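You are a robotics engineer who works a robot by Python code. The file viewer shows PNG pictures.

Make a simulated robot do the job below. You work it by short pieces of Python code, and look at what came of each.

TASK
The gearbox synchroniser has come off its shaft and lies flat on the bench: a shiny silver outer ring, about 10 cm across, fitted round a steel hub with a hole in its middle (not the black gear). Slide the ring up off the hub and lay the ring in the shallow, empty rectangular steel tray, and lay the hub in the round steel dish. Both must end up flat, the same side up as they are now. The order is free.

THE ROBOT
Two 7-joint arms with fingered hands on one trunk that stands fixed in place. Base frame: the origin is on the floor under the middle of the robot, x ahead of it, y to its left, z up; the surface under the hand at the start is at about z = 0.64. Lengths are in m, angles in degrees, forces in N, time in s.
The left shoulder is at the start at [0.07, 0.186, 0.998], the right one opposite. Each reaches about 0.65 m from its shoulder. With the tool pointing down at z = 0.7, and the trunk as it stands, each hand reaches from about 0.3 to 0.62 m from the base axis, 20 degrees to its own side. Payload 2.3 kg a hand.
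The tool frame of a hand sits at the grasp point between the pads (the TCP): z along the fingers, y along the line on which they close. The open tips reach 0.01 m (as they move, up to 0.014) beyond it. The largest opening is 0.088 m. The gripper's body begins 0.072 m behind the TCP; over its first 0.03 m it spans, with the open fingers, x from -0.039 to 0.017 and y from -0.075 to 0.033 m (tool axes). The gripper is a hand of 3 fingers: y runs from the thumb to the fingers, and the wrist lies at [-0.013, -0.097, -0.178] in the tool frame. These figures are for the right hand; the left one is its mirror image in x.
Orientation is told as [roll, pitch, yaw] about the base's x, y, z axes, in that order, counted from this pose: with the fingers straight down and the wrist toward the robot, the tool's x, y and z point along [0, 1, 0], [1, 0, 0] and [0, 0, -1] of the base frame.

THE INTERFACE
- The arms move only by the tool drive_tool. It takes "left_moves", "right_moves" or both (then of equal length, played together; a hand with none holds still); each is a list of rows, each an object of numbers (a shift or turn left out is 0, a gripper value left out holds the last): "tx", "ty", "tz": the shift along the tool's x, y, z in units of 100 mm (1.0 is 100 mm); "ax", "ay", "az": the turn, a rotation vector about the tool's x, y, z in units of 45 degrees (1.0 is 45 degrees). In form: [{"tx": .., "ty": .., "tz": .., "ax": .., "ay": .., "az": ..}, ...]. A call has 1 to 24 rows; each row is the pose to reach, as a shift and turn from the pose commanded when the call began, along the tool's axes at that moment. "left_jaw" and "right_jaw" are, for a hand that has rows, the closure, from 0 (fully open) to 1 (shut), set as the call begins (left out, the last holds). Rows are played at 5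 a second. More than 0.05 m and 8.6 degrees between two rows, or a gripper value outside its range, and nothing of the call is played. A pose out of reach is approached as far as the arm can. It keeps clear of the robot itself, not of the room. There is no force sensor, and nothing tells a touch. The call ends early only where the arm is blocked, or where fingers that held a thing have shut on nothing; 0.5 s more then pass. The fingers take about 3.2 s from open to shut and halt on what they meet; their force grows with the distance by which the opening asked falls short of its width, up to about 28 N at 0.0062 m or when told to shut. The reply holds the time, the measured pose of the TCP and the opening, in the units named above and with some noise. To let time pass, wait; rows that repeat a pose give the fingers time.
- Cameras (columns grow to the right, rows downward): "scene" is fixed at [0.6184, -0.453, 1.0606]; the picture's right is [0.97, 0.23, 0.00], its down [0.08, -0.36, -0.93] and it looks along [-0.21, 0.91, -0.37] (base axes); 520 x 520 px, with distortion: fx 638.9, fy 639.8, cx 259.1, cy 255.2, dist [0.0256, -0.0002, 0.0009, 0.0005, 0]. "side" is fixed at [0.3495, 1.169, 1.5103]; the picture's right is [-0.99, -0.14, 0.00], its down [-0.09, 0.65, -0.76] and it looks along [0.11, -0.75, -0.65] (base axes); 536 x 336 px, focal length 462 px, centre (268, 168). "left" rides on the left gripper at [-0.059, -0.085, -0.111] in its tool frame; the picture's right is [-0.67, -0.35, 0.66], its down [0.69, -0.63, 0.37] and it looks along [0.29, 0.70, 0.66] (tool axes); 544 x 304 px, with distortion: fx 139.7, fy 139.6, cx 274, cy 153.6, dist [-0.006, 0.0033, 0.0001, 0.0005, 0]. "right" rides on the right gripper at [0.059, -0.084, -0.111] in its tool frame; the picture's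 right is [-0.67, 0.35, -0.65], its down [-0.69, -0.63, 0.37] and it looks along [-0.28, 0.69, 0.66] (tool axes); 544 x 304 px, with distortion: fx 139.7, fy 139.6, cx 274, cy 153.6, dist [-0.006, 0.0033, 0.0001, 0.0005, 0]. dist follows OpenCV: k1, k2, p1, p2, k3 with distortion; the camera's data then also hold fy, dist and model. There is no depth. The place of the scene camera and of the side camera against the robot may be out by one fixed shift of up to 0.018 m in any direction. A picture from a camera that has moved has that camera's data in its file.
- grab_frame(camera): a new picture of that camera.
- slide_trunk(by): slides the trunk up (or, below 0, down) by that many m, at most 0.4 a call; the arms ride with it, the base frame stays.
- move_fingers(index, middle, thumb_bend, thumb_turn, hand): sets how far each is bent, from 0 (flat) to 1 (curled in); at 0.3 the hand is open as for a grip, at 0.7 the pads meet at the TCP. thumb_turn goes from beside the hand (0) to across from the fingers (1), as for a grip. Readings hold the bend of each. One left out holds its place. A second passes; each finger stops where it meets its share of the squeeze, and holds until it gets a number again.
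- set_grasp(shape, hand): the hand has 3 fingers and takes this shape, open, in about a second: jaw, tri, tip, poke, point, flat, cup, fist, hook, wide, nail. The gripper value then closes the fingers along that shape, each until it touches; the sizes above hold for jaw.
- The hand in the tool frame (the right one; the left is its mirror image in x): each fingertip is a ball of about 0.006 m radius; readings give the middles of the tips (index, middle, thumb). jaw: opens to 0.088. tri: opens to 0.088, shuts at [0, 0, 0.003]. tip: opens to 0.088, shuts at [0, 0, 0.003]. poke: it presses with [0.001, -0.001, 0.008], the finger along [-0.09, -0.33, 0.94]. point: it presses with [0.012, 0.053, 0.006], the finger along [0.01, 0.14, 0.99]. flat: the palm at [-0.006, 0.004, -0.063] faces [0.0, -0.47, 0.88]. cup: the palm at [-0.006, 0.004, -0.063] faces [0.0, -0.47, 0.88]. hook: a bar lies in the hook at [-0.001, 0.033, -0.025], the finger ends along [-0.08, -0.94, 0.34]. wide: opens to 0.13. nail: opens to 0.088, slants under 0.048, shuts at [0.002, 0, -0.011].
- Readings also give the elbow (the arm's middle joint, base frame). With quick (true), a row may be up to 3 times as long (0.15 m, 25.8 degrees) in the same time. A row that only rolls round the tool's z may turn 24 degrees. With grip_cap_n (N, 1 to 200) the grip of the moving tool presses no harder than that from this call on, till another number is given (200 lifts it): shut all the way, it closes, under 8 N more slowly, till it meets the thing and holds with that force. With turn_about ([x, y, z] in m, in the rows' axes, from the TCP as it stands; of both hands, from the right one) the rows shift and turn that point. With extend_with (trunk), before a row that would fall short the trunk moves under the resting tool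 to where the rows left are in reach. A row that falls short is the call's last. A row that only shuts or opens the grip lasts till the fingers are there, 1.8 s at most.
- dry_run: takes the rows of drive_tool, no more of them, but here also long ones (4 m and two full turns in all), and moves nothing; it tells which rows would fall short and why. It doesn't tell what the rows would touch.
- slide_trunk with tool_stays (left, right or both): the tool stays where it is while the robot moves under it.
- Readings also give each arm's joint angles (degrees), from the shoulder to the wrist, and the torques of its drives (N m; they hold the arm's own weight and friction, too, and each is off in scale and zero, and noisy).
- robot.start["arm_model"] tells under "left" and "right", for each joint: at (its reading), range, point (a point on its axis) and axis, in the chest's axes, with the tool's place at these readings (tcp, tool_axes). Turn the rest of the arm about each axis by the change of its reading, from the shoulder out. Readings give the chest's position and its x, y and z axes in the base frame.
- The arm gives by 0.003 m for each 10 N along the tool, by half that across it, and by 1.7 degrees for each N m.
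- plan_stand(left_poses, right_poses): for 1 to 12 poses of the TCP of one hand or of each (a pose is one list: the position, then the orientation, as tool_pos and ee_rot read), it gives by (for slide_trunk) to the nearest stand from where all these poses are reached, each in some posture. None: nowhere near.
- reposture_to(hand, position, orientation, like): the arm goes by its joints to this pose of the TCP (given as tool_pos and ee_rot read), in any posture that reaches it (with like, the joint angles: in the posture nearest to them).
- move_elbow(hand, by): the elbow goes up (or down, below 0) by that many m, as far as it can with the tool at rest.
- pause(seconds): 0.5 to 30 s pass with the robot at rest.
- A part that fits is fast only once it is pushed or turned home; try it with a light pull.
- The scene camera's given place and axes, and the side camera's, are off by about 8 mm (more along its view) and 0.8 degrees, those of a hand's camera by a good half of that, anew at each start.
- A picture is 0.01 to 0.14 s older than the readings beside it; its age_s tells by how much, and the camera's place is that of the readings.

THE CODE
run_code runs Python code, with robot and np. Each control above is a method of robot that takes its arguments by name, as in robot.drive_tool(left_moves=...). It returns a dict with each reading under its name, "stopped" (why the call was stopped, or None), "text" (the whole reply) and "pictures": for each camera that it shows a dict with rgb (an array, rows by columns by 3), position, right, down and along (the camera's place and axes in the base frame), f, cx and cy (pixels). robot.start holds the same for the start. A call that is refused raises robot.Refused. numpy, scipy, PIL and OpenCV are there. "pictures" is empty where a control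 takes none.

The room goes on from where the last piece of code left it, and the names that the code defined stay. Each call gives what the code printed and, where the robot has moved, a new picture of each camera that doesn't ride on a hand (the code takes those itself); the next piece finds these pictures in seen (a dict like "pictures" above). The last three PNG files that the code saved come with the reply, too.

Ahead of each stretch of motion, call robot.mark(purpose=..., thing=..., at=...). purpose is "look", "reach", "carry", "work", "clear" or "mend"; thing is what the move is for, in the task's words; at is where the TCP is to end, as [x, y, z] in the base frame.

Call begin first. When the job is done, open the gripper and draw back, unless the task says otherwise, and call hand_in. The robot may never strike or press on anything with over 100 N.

Request:
begin()

```text
The code runs in /workdir/runs/start0.
clock: 0.0
left_tool_pos: [0.288, 0.31, 0.8489]
left_ee_rot: [-0.1, 0.1, -0.1]
left_gripper_width: 0.0874
left_shape: jaw
left_bend: [0.3, 0.3, 0.3, 0.97]
left_fingertips: [[-0.0051, 0.0489, 0.0019], [0.0088, 0.0507, 0.0032], [0.0002, -0.0494, 0.0007]]
left_joint angles: [170.0, 9.6, -48.3, 143.8, -81.9, 28.4, 38.9]
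left_joint torques: [2.13, -2.1, -0.01, -1.13, 0.11, 0.33, 0.03]
left_elbow: [0.1205, 0.2428, 1.2142]
right_tool_pos: [0.415, 0.0219, 0.8819]
right_ee_rot: [-0.1, -0.1, 0.0]
right_gripper_width: 0.0875
right_shape: jaw
right_bend: [0.3, 0.3, 0.3, 0.97]
right_fingertips: [[0.0046, 0.0489, 0.0018], [-0.0088, 0.05, 0.0039], [-0.0004, -0.0498, 0.0016]]
right_joint angles: [132.1, 2.5, 59.9, 99.9, 90.0, 59.7, -83.9]
right_joint torques: [7.99, 1.6, 1.87, -2.09, -0.45, 0.0, 0.12]
right_elbow: [0.2465, -0.1748, 1.1429]
trunk travel left (down, up): [-0.556, 0.284]
chest position: [0.0037, 0.0025, 0.9983]
chest axes: [[1.0, -0.0002, -0.0037], [0.0002, 1.0, -0.0019], [0.0037, 0.0019, 1.0]]
at 0 s; pictures: scene, side
```

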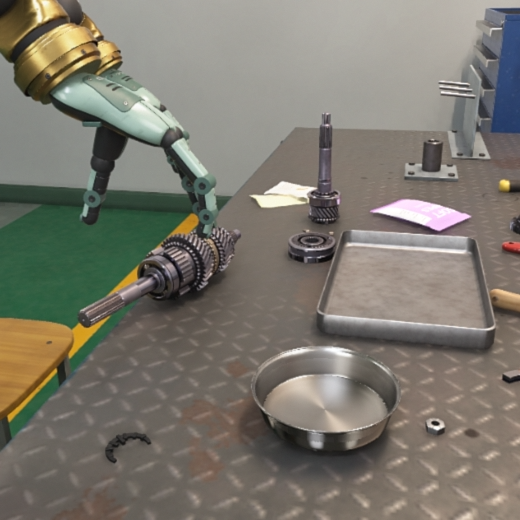

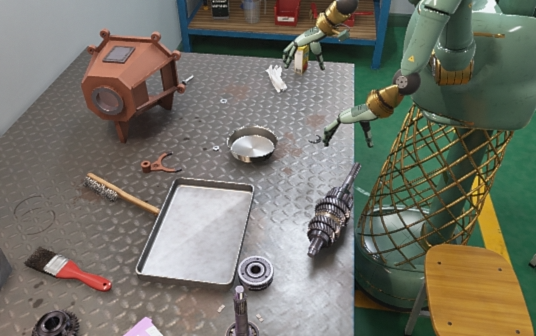

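```python
import numpy as np, cv2
from PIL import Image
S=robot.start
print(S.keys())
for k,p in S['pictures'].items():
    print(k,{a:b for a,b in p.items() if a!='rgb'},p['rgb'].shape)
print(S['arm_model'])
def save(img,name,box=None,s=3):
    if box is not None:
        x0,y0,x1,y1=box; img=img[y0:y1,x0:x1]
    Image.fromarray(cv2.resize(img,None,fx=s,fy=s,interpolation=cv2.INTER_CUBIC)).save(name)
save(S['pictures']['scene']['rgb'],'a.png',(260,190,380,290),8)
save(S['pictures']['side']['rgb'],'b.png',(200,220,320,320),8)
save(S['pictures']['side']['rgb'],'c.png',None,2)
```

```text
dict_keys(['stopped', 'text', 'clock', 'left_tool_pos', 'left_ee_rot', 'left_gripper_width', 'left_shape', 'left_bend', 'left_fingertips', 'left_joint angles', 'left_joint torques', 'left_elbow', 'right_tool_pos', 'right_ee_rot', 'right_gripper_width', 'right_shape', 'right_bend', 'right_fingertips', 'right_joint angles', 'right_joint torques', 'right_elbow', 'trunk travel left (down, up)', 'chest position', 'chest axes', 'pictures', 'arm_model'])
scene {'position': array([ 0.6184, -0.453 ,  1.0606]), 'right': array([0.9738, 0.2275, 0.    ]), 'down': array([ 0.0838, -0.3586, -0.9297]), 'along': array([-0.2115,  0.9053, -0.3683]), 'f': 638.9, 'cx': 259.1, 'cy': 255.2, 'fy': 639.8, 'dist': array([ 0.0256, -0.0002,  0.0009,  0.0005,  0.    ]), 'model': 'radial', 'age_s': 0.022} (520, 520, 3)
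right {'position': array([0.3314, 0.0818, 0.9936]), 'right': array([ 0.3491, -0.6688,  0.6564]), 'down': array([-0.6297, -0.6862, -0.3643]), 'along': array([ 0.6939, -0.2862, -0.6607]), 'f': 139.7, 'cx': 274.0, 'cy': 153.6, 'fy': 139.6, 'dist': array([-0.006 ,  0.0033,  0.0001,  0.0005,  0.    ]), 'model': 'radial', 'age_s': 0.045} (304, 544, 3)
left {'position': array([0.2024, 0.2501, 0.9597]), 'right': array([-0.3484, -0.6699, -0.6557]), 'down': array([-0.6297,  0.6854, -0.3657]), 'along': array([ 0.6944,  0.2855, -0.6606]), 'f': 139.7, 'cx': 274.0, 'cy': 153.6, 'fy': 139.6, 'dist': array([-0.006 ,  0.0033,  0.0001,  0.0005,  0.    ]), 'model': 'radial', 'age_s': 0.028} (304, 544, 3)
side {'position': array([0.3495, 1.169 , 1.5103]), 'right': array([-0.99  , -0.1411,  0.    ]), 'down': array([-0.0924,  0.648 , -0.7561]), 'along': array([ 0.1067, -0.7485, -0.6545]), 'f': 461.6, 'cx': 268.0, 'cy': 168.0, 'age_s': 0.04} (336, 536, 3)
{'left': {'at': [170.05, 9.63, -48.3, 143.85, -81.93, 28.4, 38.87], 'range': [[-66.0, 170.0], [-23.0, 147.0], [-147.0, 147.0], [2.0, 144.0], [-164.0, 164.0], [-115.0, 115.0], [-172.0, 172.0]], 'point': [[0.0663, 0.1303, 0.0002], [0.0663, 0.184, 0.0003], [0.0778, 0.1954, 0.067], [0.1191, 0.2388, 0.2173], [0.1494, 0.2751, 0.1638], [0.1838, 0.3183, 0.0312], [0.2172, 0.3185, -0.0125]], 'axis': [[0.0, -1.0, -0.0019], [-0.9856, -0.0003, 0.1692], [-0.1668, -0.1653, -0.972], [-0.7547, 0.6559, 0.018], [-0.2396, -0.301, 0.923], [-0.4988, -0.7775, -0.3831], [-0.607, -0.0021, 0.7947]], 'slides': [False, False, False, False, False, False, False], 'tcp': [0.2818, 0.3061, -0.146], 'tool_axes': [[0.0001, 1.0, 0.0028], [1.0, -0.0001, 0.0065], [0.0065, 0.0028, -1.0]]}, 'right': {'at': [132.12, 2.48, 59.87, 99.89, 89.96, 59.66, -83.9], 'range': [[-66.0, 170.0],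 [-23.0, 147.0], [-147.0, 147.0], [2.0, 144.0], [-164.0, 164.0], [-115.0, 115.0], [-172.0, 172.0]], 'point': [[0.0663, -0.1341, -0.0003], [0.0663, -0.1879, -0.0004], [0.117, -0.1909, 0.0458], [0.2437, -0.1781, 0.1456], [0.2777, -0.1176, 0.1288], [0.3112, 0.0058, 0.0635], [0.3446, 0.0059, 0.0198]], 'axis': [[0.0, -1.0, -0.0019], [0.6735, 0.0014, -0.7392], [0.7385, -0.0445, 0.6728], [-0.5664, 0.5002, 0.6549], [0.2334, 0.8596, -0.4546], [-0.79, -0.1049, -0.6041], [0.6072, 0.0025, -0.7945]], 'slides': [False, False, False, False, False, False, False], 'tcp': [0.4093, 0.019, -0.1136], 'tool_axes': [[-0.0004, 1.0, 0.0028], [1.0, 0.0004, 0.0068], [0.0068, 0.0028, -1.0]]}}
at 0 s; pictures: a.png, b.png, c.png
```

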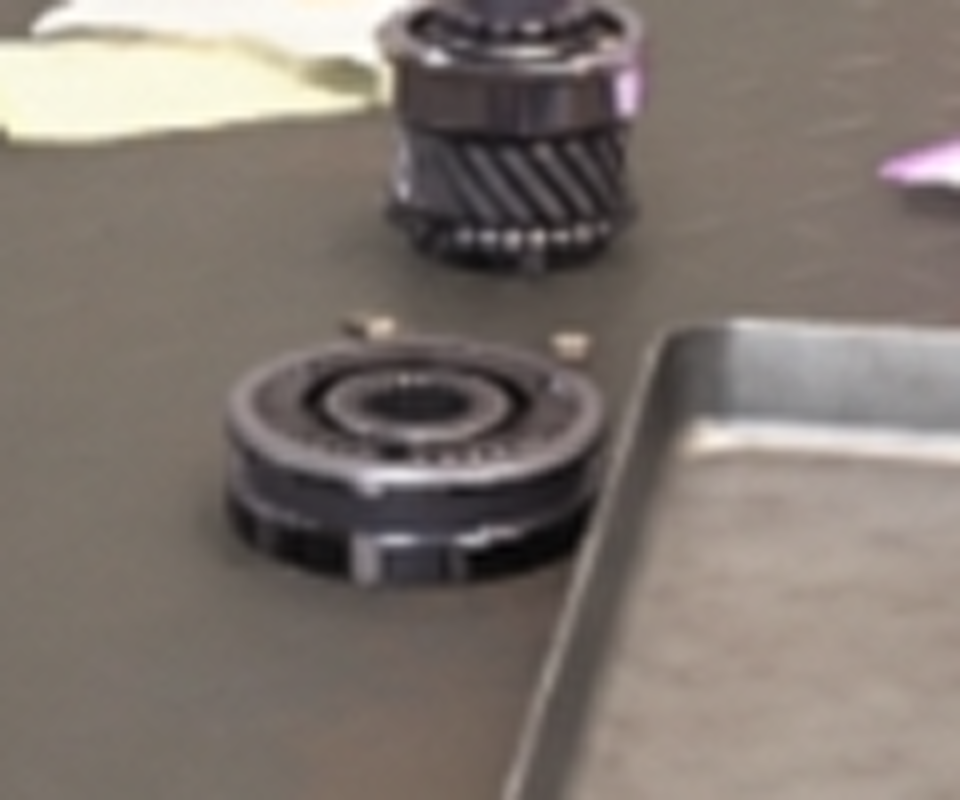

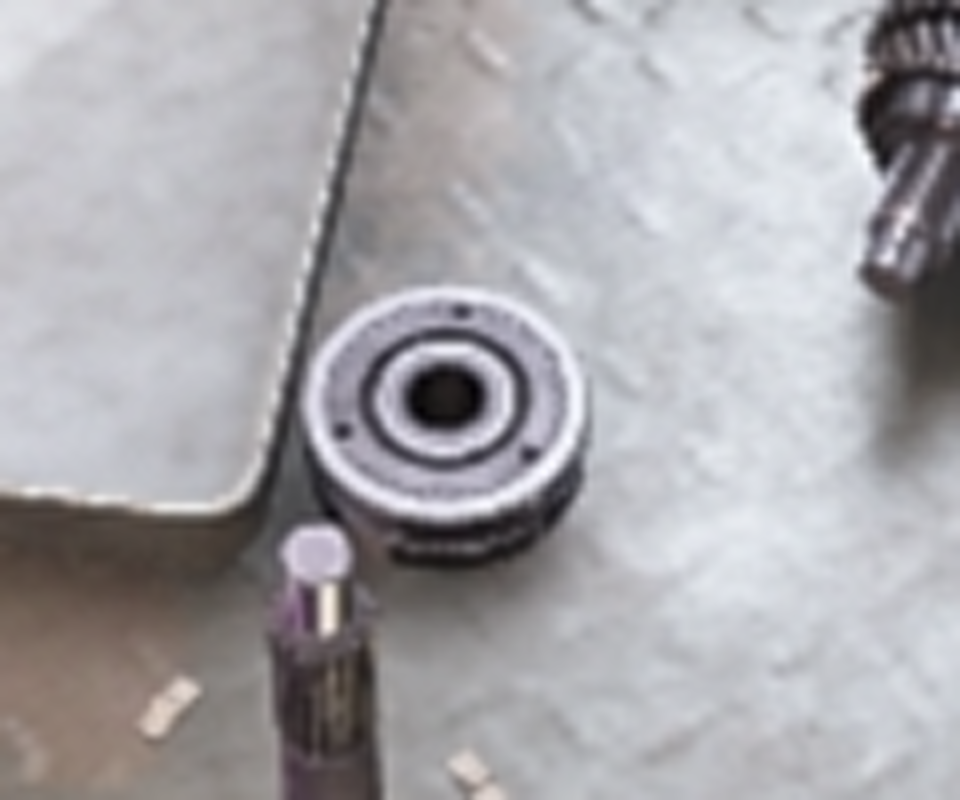

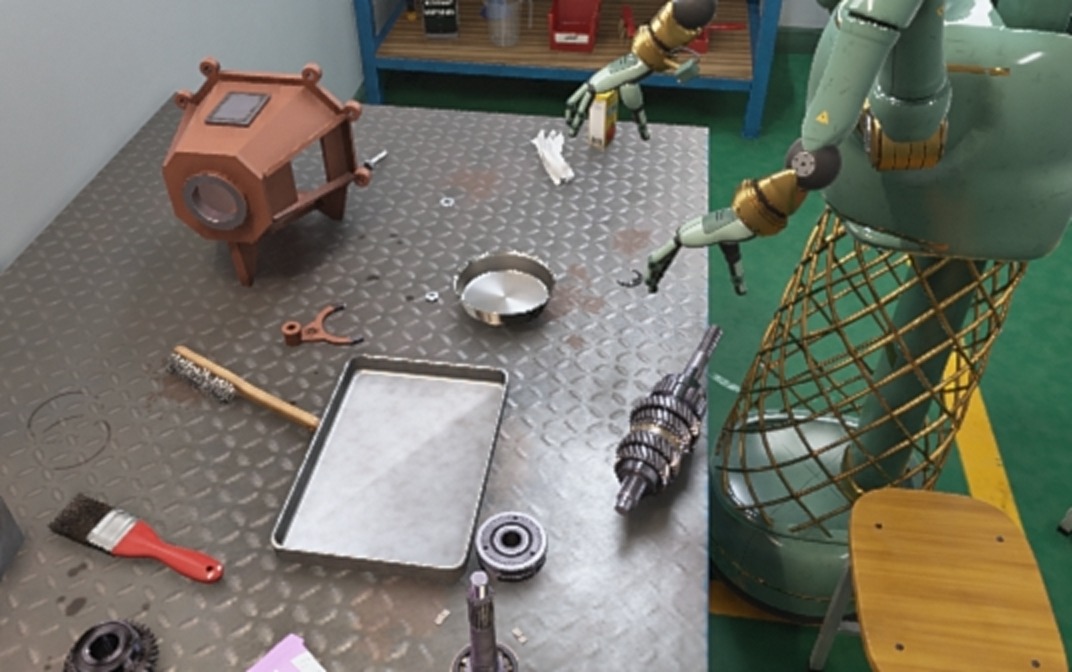

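```python
def Rc(p): return np.array([p['right'],p['down'],p['along']],float)
def K(p): return np.array([[p['f'],0,p['cx']],[0,p.get('fy',p['f']),p['cy']],[0,0,1]],float)
def D(p): return np.array(p.get('dist',np.zeros(5)),float)
def ray(p,uv):
    n=cv2.undistortPoints(np.array([[uv]],float),K(p),D(p))[0,0]
    d=Rc(p).T@np.array([n[0],n[1],1]); return d/np.linalg.norm(d)
def onz(p,uv,z):
    d=ray(p,uv); o=np.array(p['position']); return o+d*(z-o[2])/d[2]
def proj(p,X):
    X=np.atleast_2d(X); c=(X-p['position'])@Rc(p).T
    return cv2.projectPoints(c,np.zeros(3),np.zeros(3),K(p),D(p))[0][:,0]
def tri(obs):
    A=np.zeros((3,3));b=np.zeros(3)
    for p,uv in obs:
        d=ray(p,uv);M=np.eye(3)-np.outer(d,d);A+=M;b+=M@p['position']
    X=np.linalg.solve(A,b)
    return X,[np.linalg.norm(np.cross(X-p['position'],ray(p,uv))) for p,uv in obs]
np.set_printoptions(precision=4,suppress=True)
sc,sd=S['pictures']['scene'],S['pictures']['side']
def cp(x,y,x0,y0,s): return ((x+.5)/s-.5+x0,(y+.5)/s-.5+y0)
print('sync top',tri([(sc,cp(416,402,260,190,8)),(sd,cp(445,396,200,220,8))]))
print('nut',tri([(sc,(435,424)),(sd,(216,148))]))
print('shaft top',tri([(sc,(326,114)),(sd,cp(316,550,200,220,8))]))
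print('dish',tri([(sc,(325,385)),(sd,(252,141))]))
for z in (.66,.67):
  print([onz(sd,cp(*uv,200,220,8),z) for uv in [(303,400),(586,400),(445,286),(445,520)]])
  print([onz(sc,cp(*uv,260,190,8),z) for uv in [(226,410),(607,410),(416,338),(416,487)]])
save(S['pictures']['left']['rgb'],'a.png',None,3)
save(S['pictures']['right']['rgb'],'b.png',None,3)
save(sc['rgb'],'c.png',None,2)
```

```text
sync top (array([0.4686, 0.5621, 0.6837]), [np.float64(0.00432542797690893), np.float64(0.004325427976908832)])
nut (array([0.6625, 0.1217, 0.6555]), [np.float64(0.0070955223337911), np.float64(0.007095522333790966)])
shaft top (array([0.4628, 0.7383, 0.8672]), [np.float64(0.004084050982164983), np.float64(0.004084050982164865)])
dish (array([0.551 , 0.1176, 0.689 ]), [np.float64(0.0044911772857633495), np.float64(0.004491177285763319)])
[array([0.5069, 0.551 , 0.66  ]), array([0.4283, 0.5398, 0.66  ]), array([0.4739, 0.5058, 0.66  ]), array([0.461 , 0.5847, 0.66  ])]
[array([0.4228, 0.612 , 0.66  ]), array([0.5064, 0.6316, 0.66  ]), array([0.4571, 0.6699, 0.66  ]), array([0.4719, 0.5742, 0.66  ])]
[array([0.505 , 0.5583, 0.67  ]), array([0.4273, 0.5472, 0.67  ]), array([0.4725, 0.5136, 0.67  ]), array([0.4597, 0.5916, 0.67  ])]
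[array([0.4277, 0.5855, 0.67  ]), array([0.5092, 0.6045, 0.67  ]), array([0.4611, 0.6418, 0.67  ]), array([0.4755, 0.5486, 0.67  ])]
at 0 s; pictures: a.png, b.png, c.png
```

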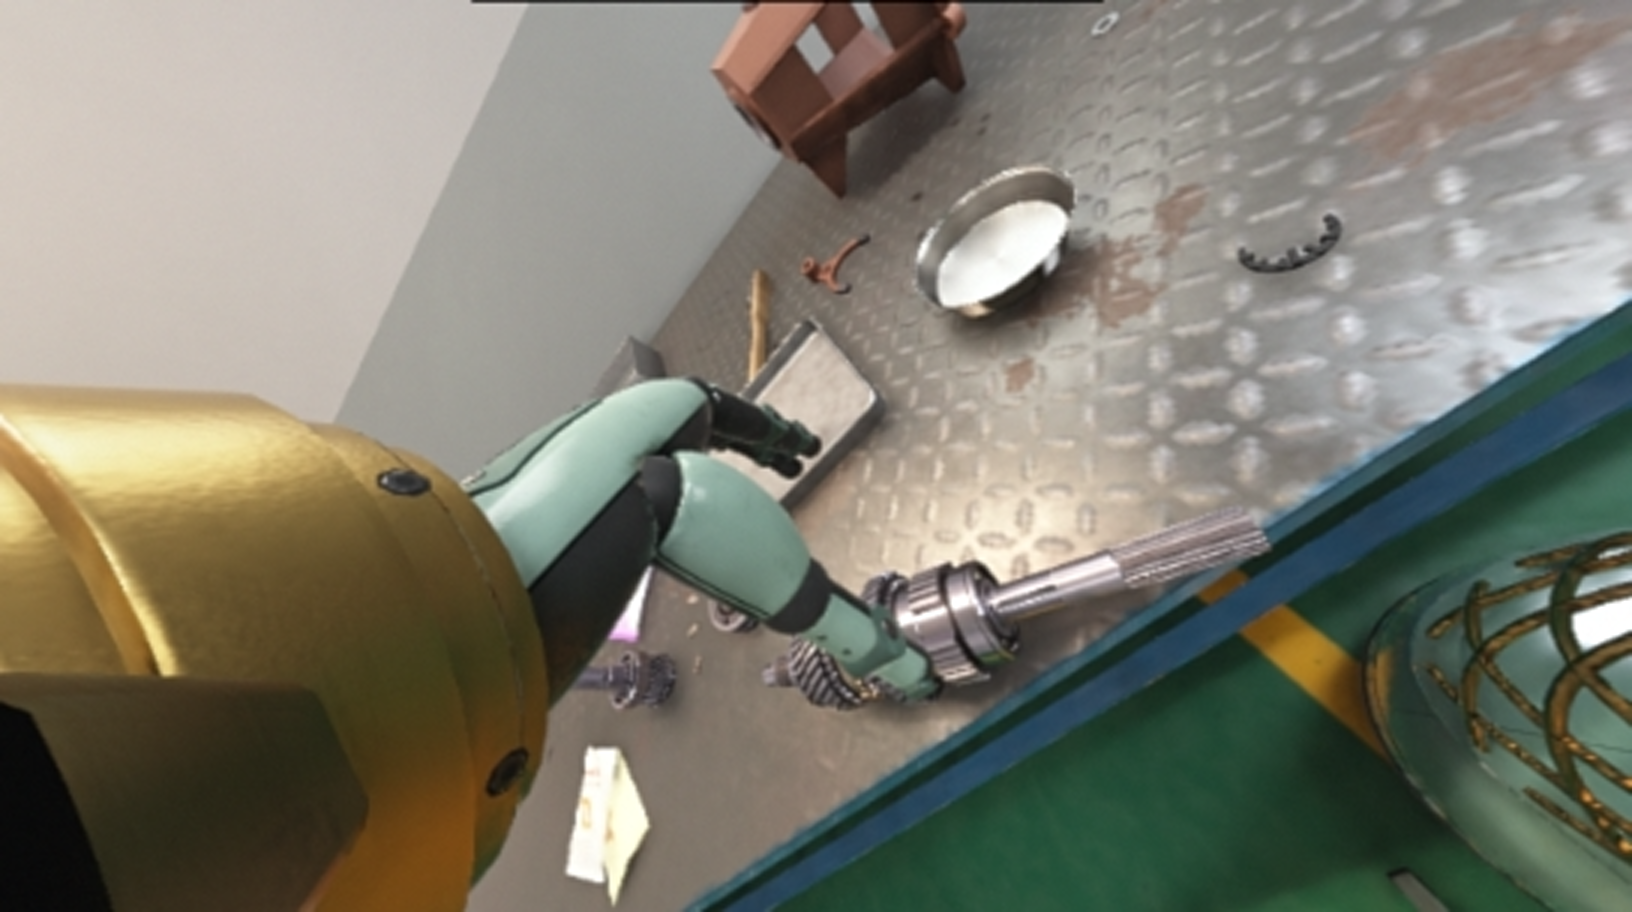

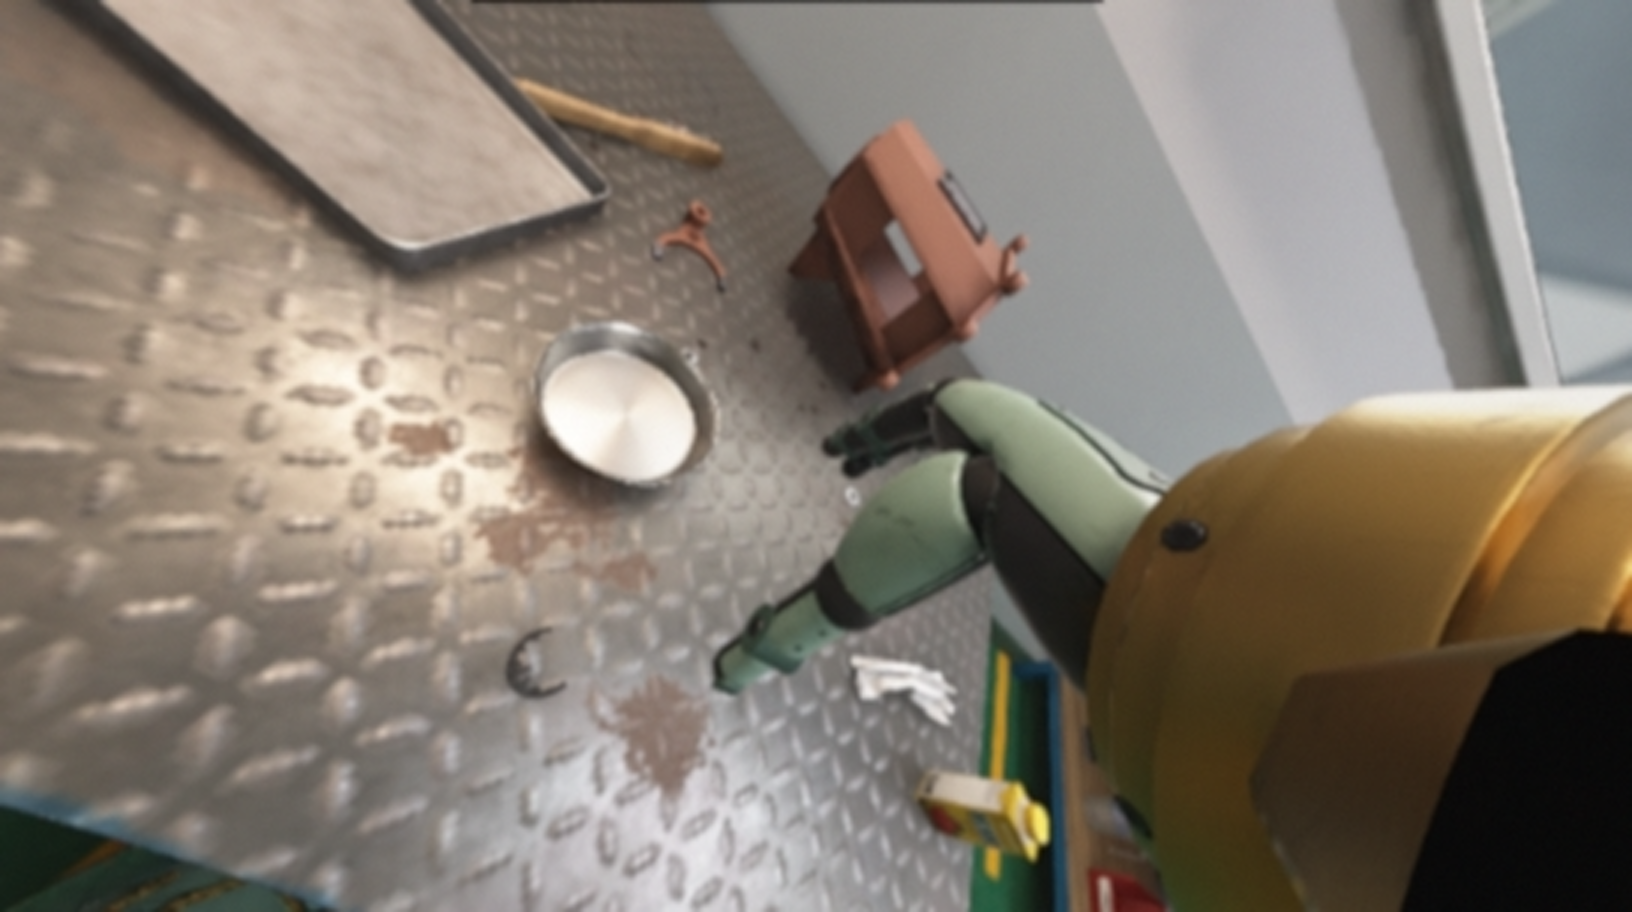

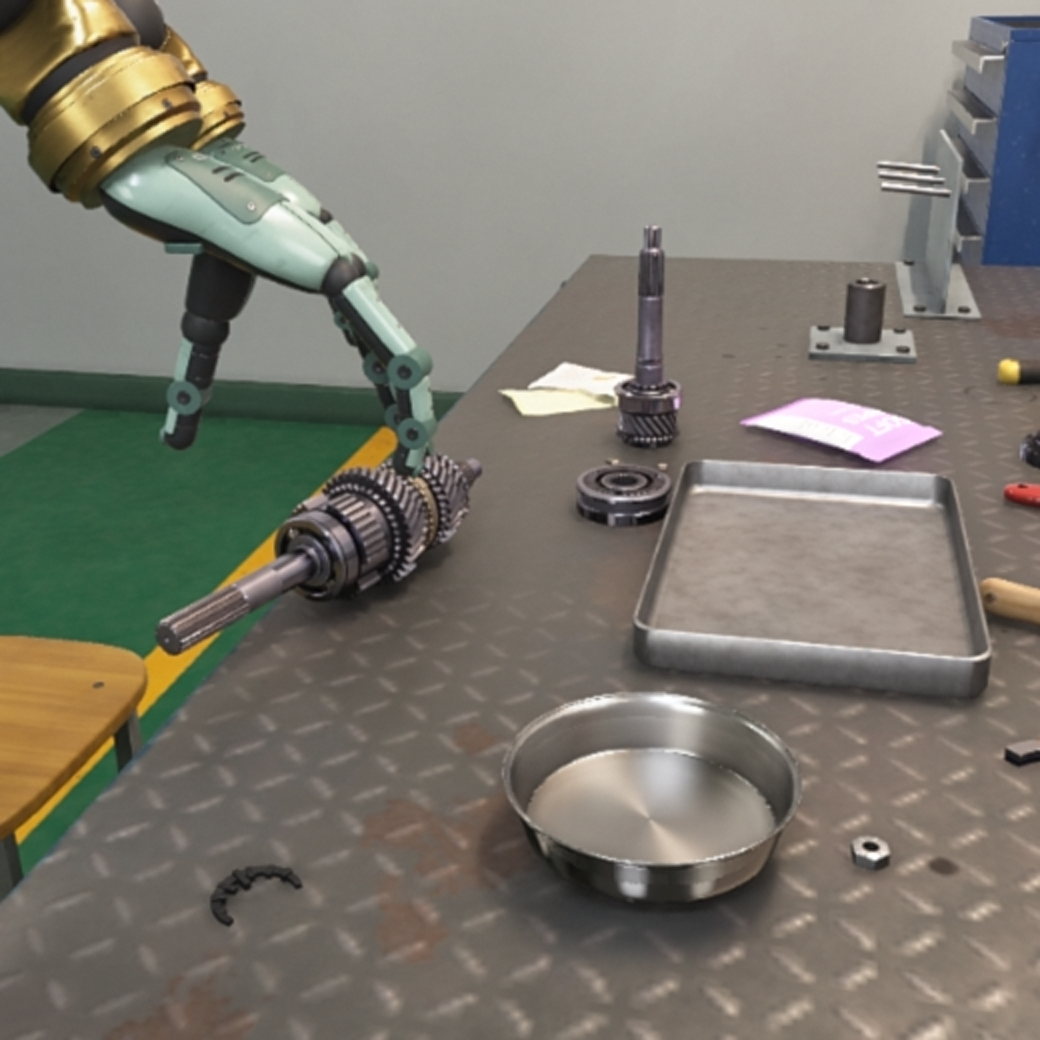

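```python
def grab(cam,n=6):
    ps=[robot.grab_frame(camera=cam) for _ in range(n)]
    p=dict(ps[-1]['pictures'][cam])
    p['rgb']=np.mean([q['pictures'][cam]['rgb'].astype(float) for q in ps],0).round().astype(np.uint8)
    for k in ('position','right','down','along'):
        p[k]=np.mean([q['pictures'][cam][k] for q in ps],0)
    p['r']={k:v for k,v in ps[-1].items() if k!='pictures'}
    return p
P0={c:grab(c,4) for c in ('scene','side','left','right')}
print(P0['right']['r'])
def grid(img,name,box,s,step=10,pts=None,gain=1.0):
    x0,y0,x1,y1=box
    im=cv2.resize(np.clip(img[y0:y1,x0:x1]*gain,0,255).astype(np.uint8),None,fx=s,fy=s,interpolation=cv2.INTER_CUBIC).copy()
    for x in range((x0//step+1)*step,x1,step):
        X=int((x-x0+.5)*s); cv2.line(im,(X,0),(X,8),(255,255,0),1); cv2.putText(im,str(x),(X-12,20),0,.4,(255,255,0),1)
    for y in range((y0//step+1)*step,y1,step):
        Y=int((y-y0+.5)*s); cv2.line(im,(0,Y),(8,Y),(255,255,0),1); cv2.putText(im,str(y),(10,Y+4),0,.4,(255,255,0),1)
    if pts is not None:
        for u,v in pts:
            cv2.circle(im,(int(round((u-x0+.5)*s-.5)),int(round((v-y0+.5)*s-.5))),2,(255,0,0),-1)
    if name: Image.fromarray(im).save(name)
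    return im
grid(P0['scene']['rgb'],'a.png',(275,215,355,275),14)
grid(P0['side']['rgb'],'b.png',(120,80,400,300),5,20)
grid(P0['right']['rgb'],'c.png',(100,30,340,250),5,20)
```

```text
{'stopped': None, 'text': 'taken', 'taken': ''}
at 0 s; pictures: a.png, b.png, c.png
```

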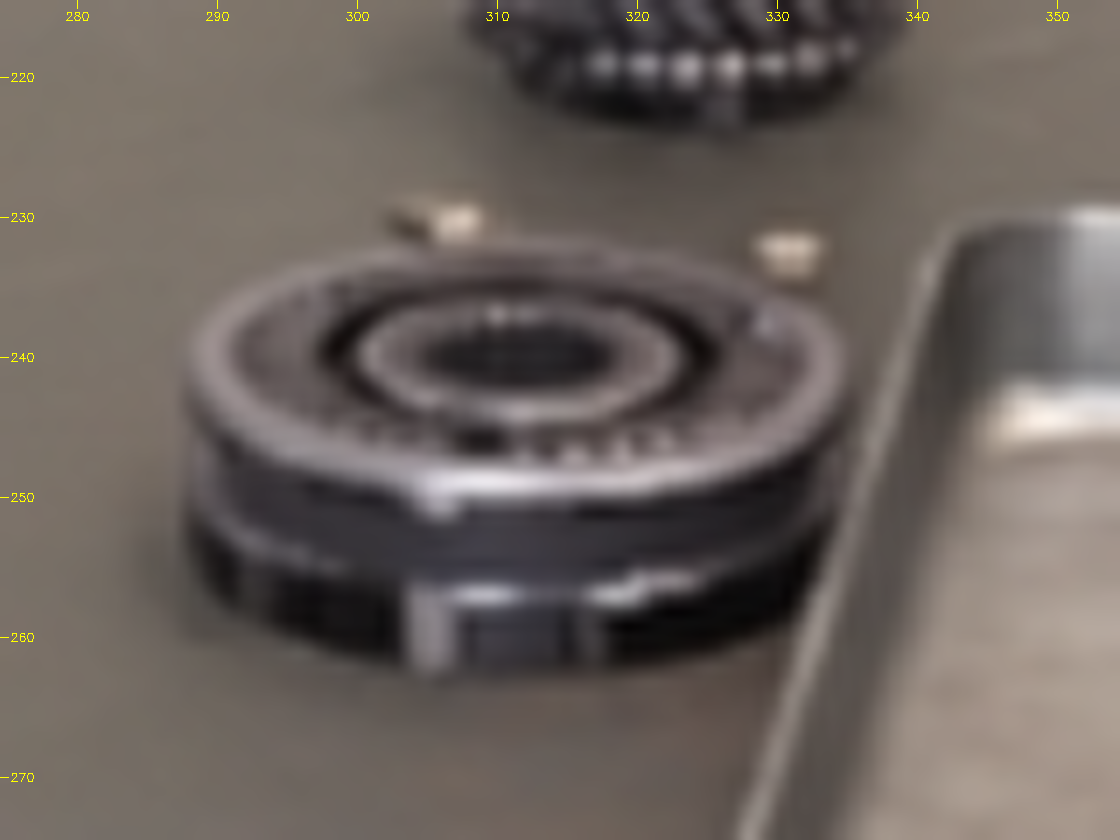

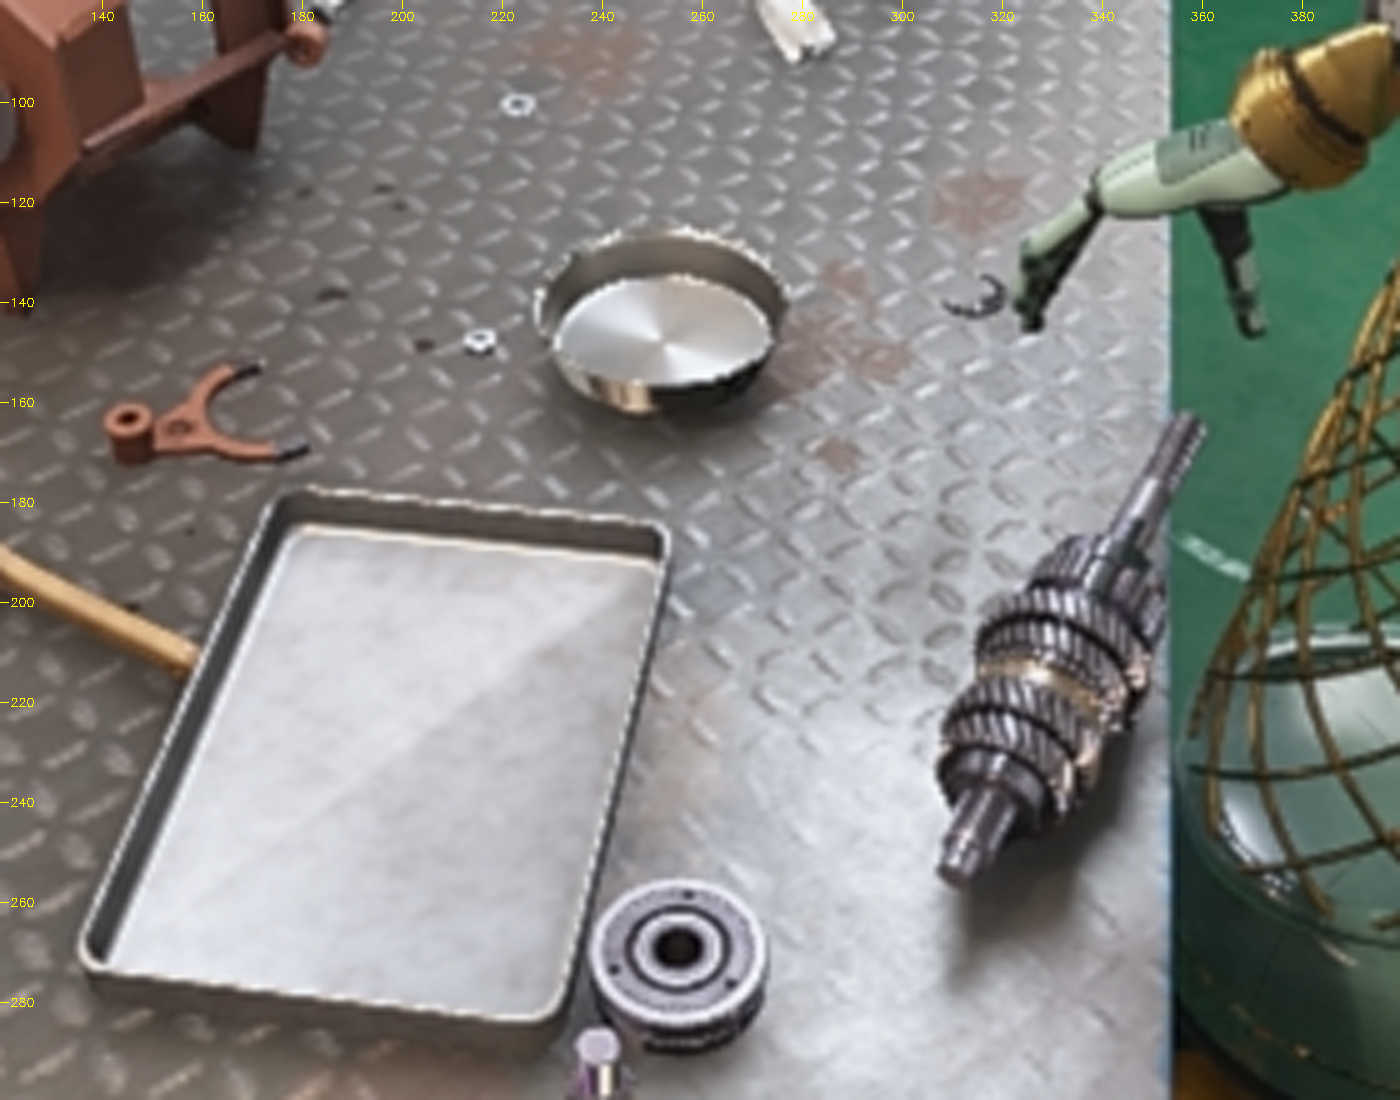

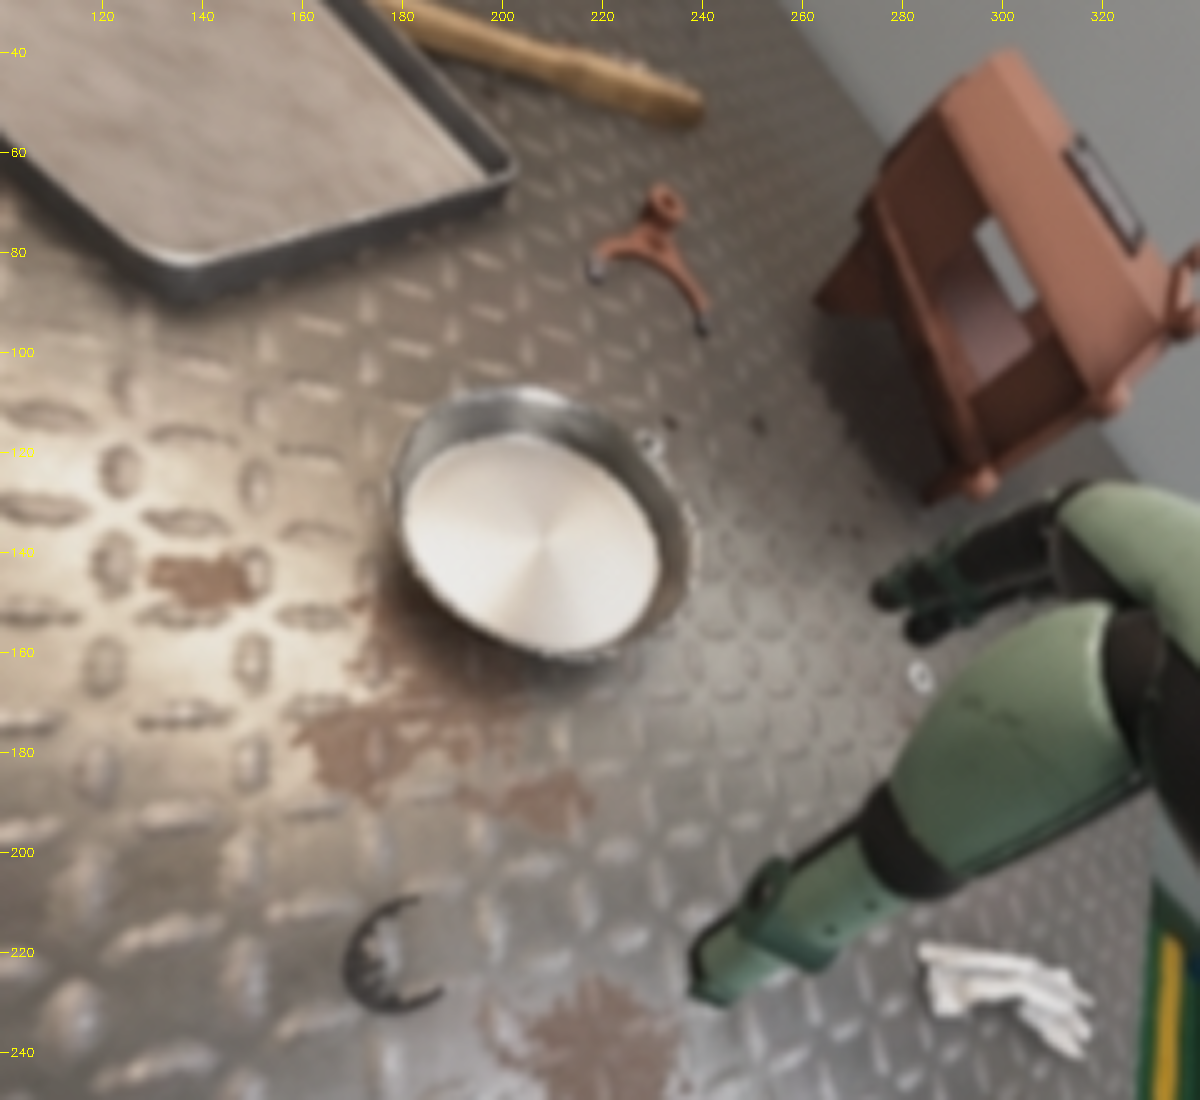

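```python
grid(P0['left']['rgb'],'a.png',(190,0,470,250),5,20)
grid(P0['scene']['rgb'],'b.png',(60,170,520,500),3,20)
from scipy.spatial.transform import Rotation as Rot
R0=np.array([[0,1,0],[1,0,0],[0,0,-1.]]).T
def Rt(rpy): return Rot.from_euler('xyz',rpy,degrees=True).as_matrix()@R0
def rpy(R): return Rot.from_matrix(R@R0.T).as_euler('xyz',degrees=True)
def tips(r,h): return np.array(r[h+'_tool_pos'])+np.array(r[h+'_fingertips'])@Rt(r[h+'_ee_rot']).T
T=np.vstack([tips(S,'left'),tips(S,'right')]);print(T)
a=grid(P0['side']['rgb'],None,(270,30,390,160),7,20,proj(P0['side'],T))
b=grid(P0['scene']['rgb'],None,(70,130,240,260),7,20,proj(P0['scene'],T))
Image.fromarray(np.hstack([a,b])).save('c.png')
print(proj(P0['side'],T),proj(P0['scene'],T),proj(P0['left'],T[:3]),proj(P0['right'],T[3:]))
```

```text
[[0.3369 0.3048 0.8469]
 [0.3387 0.3187 0.8456]
 [0.2386 0.3103 0.8483]
 [0.4639 0.0265 0.8802]
 [0.465  0.0131 0.8781]
 [0.3652 0.0215 0.8802]]
[[325.4706 143.5237]
 [324.3485 147.5534]
 [368.1777 148.1987]
 [285.2942  69.0001]
 [285.4256  67.3019]
 [321.0749  70.5925]] [[180.2229 180.1388]
 [185.1888 178.528 ]
 [111.37   173.6798]
 [209.538  234.6184]
 [206.0155 242.5357]
 [ 97.7516 227.6462]] [[266.7238 149.0776]
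 [260.2761 155.7467]
 [298.2443 224.8129]] [[280.7234 150.4152]
 [286.4255 157.3663]
 [247.1301 227.6108]]
at 0 s; pictures: a.png, b.png
```

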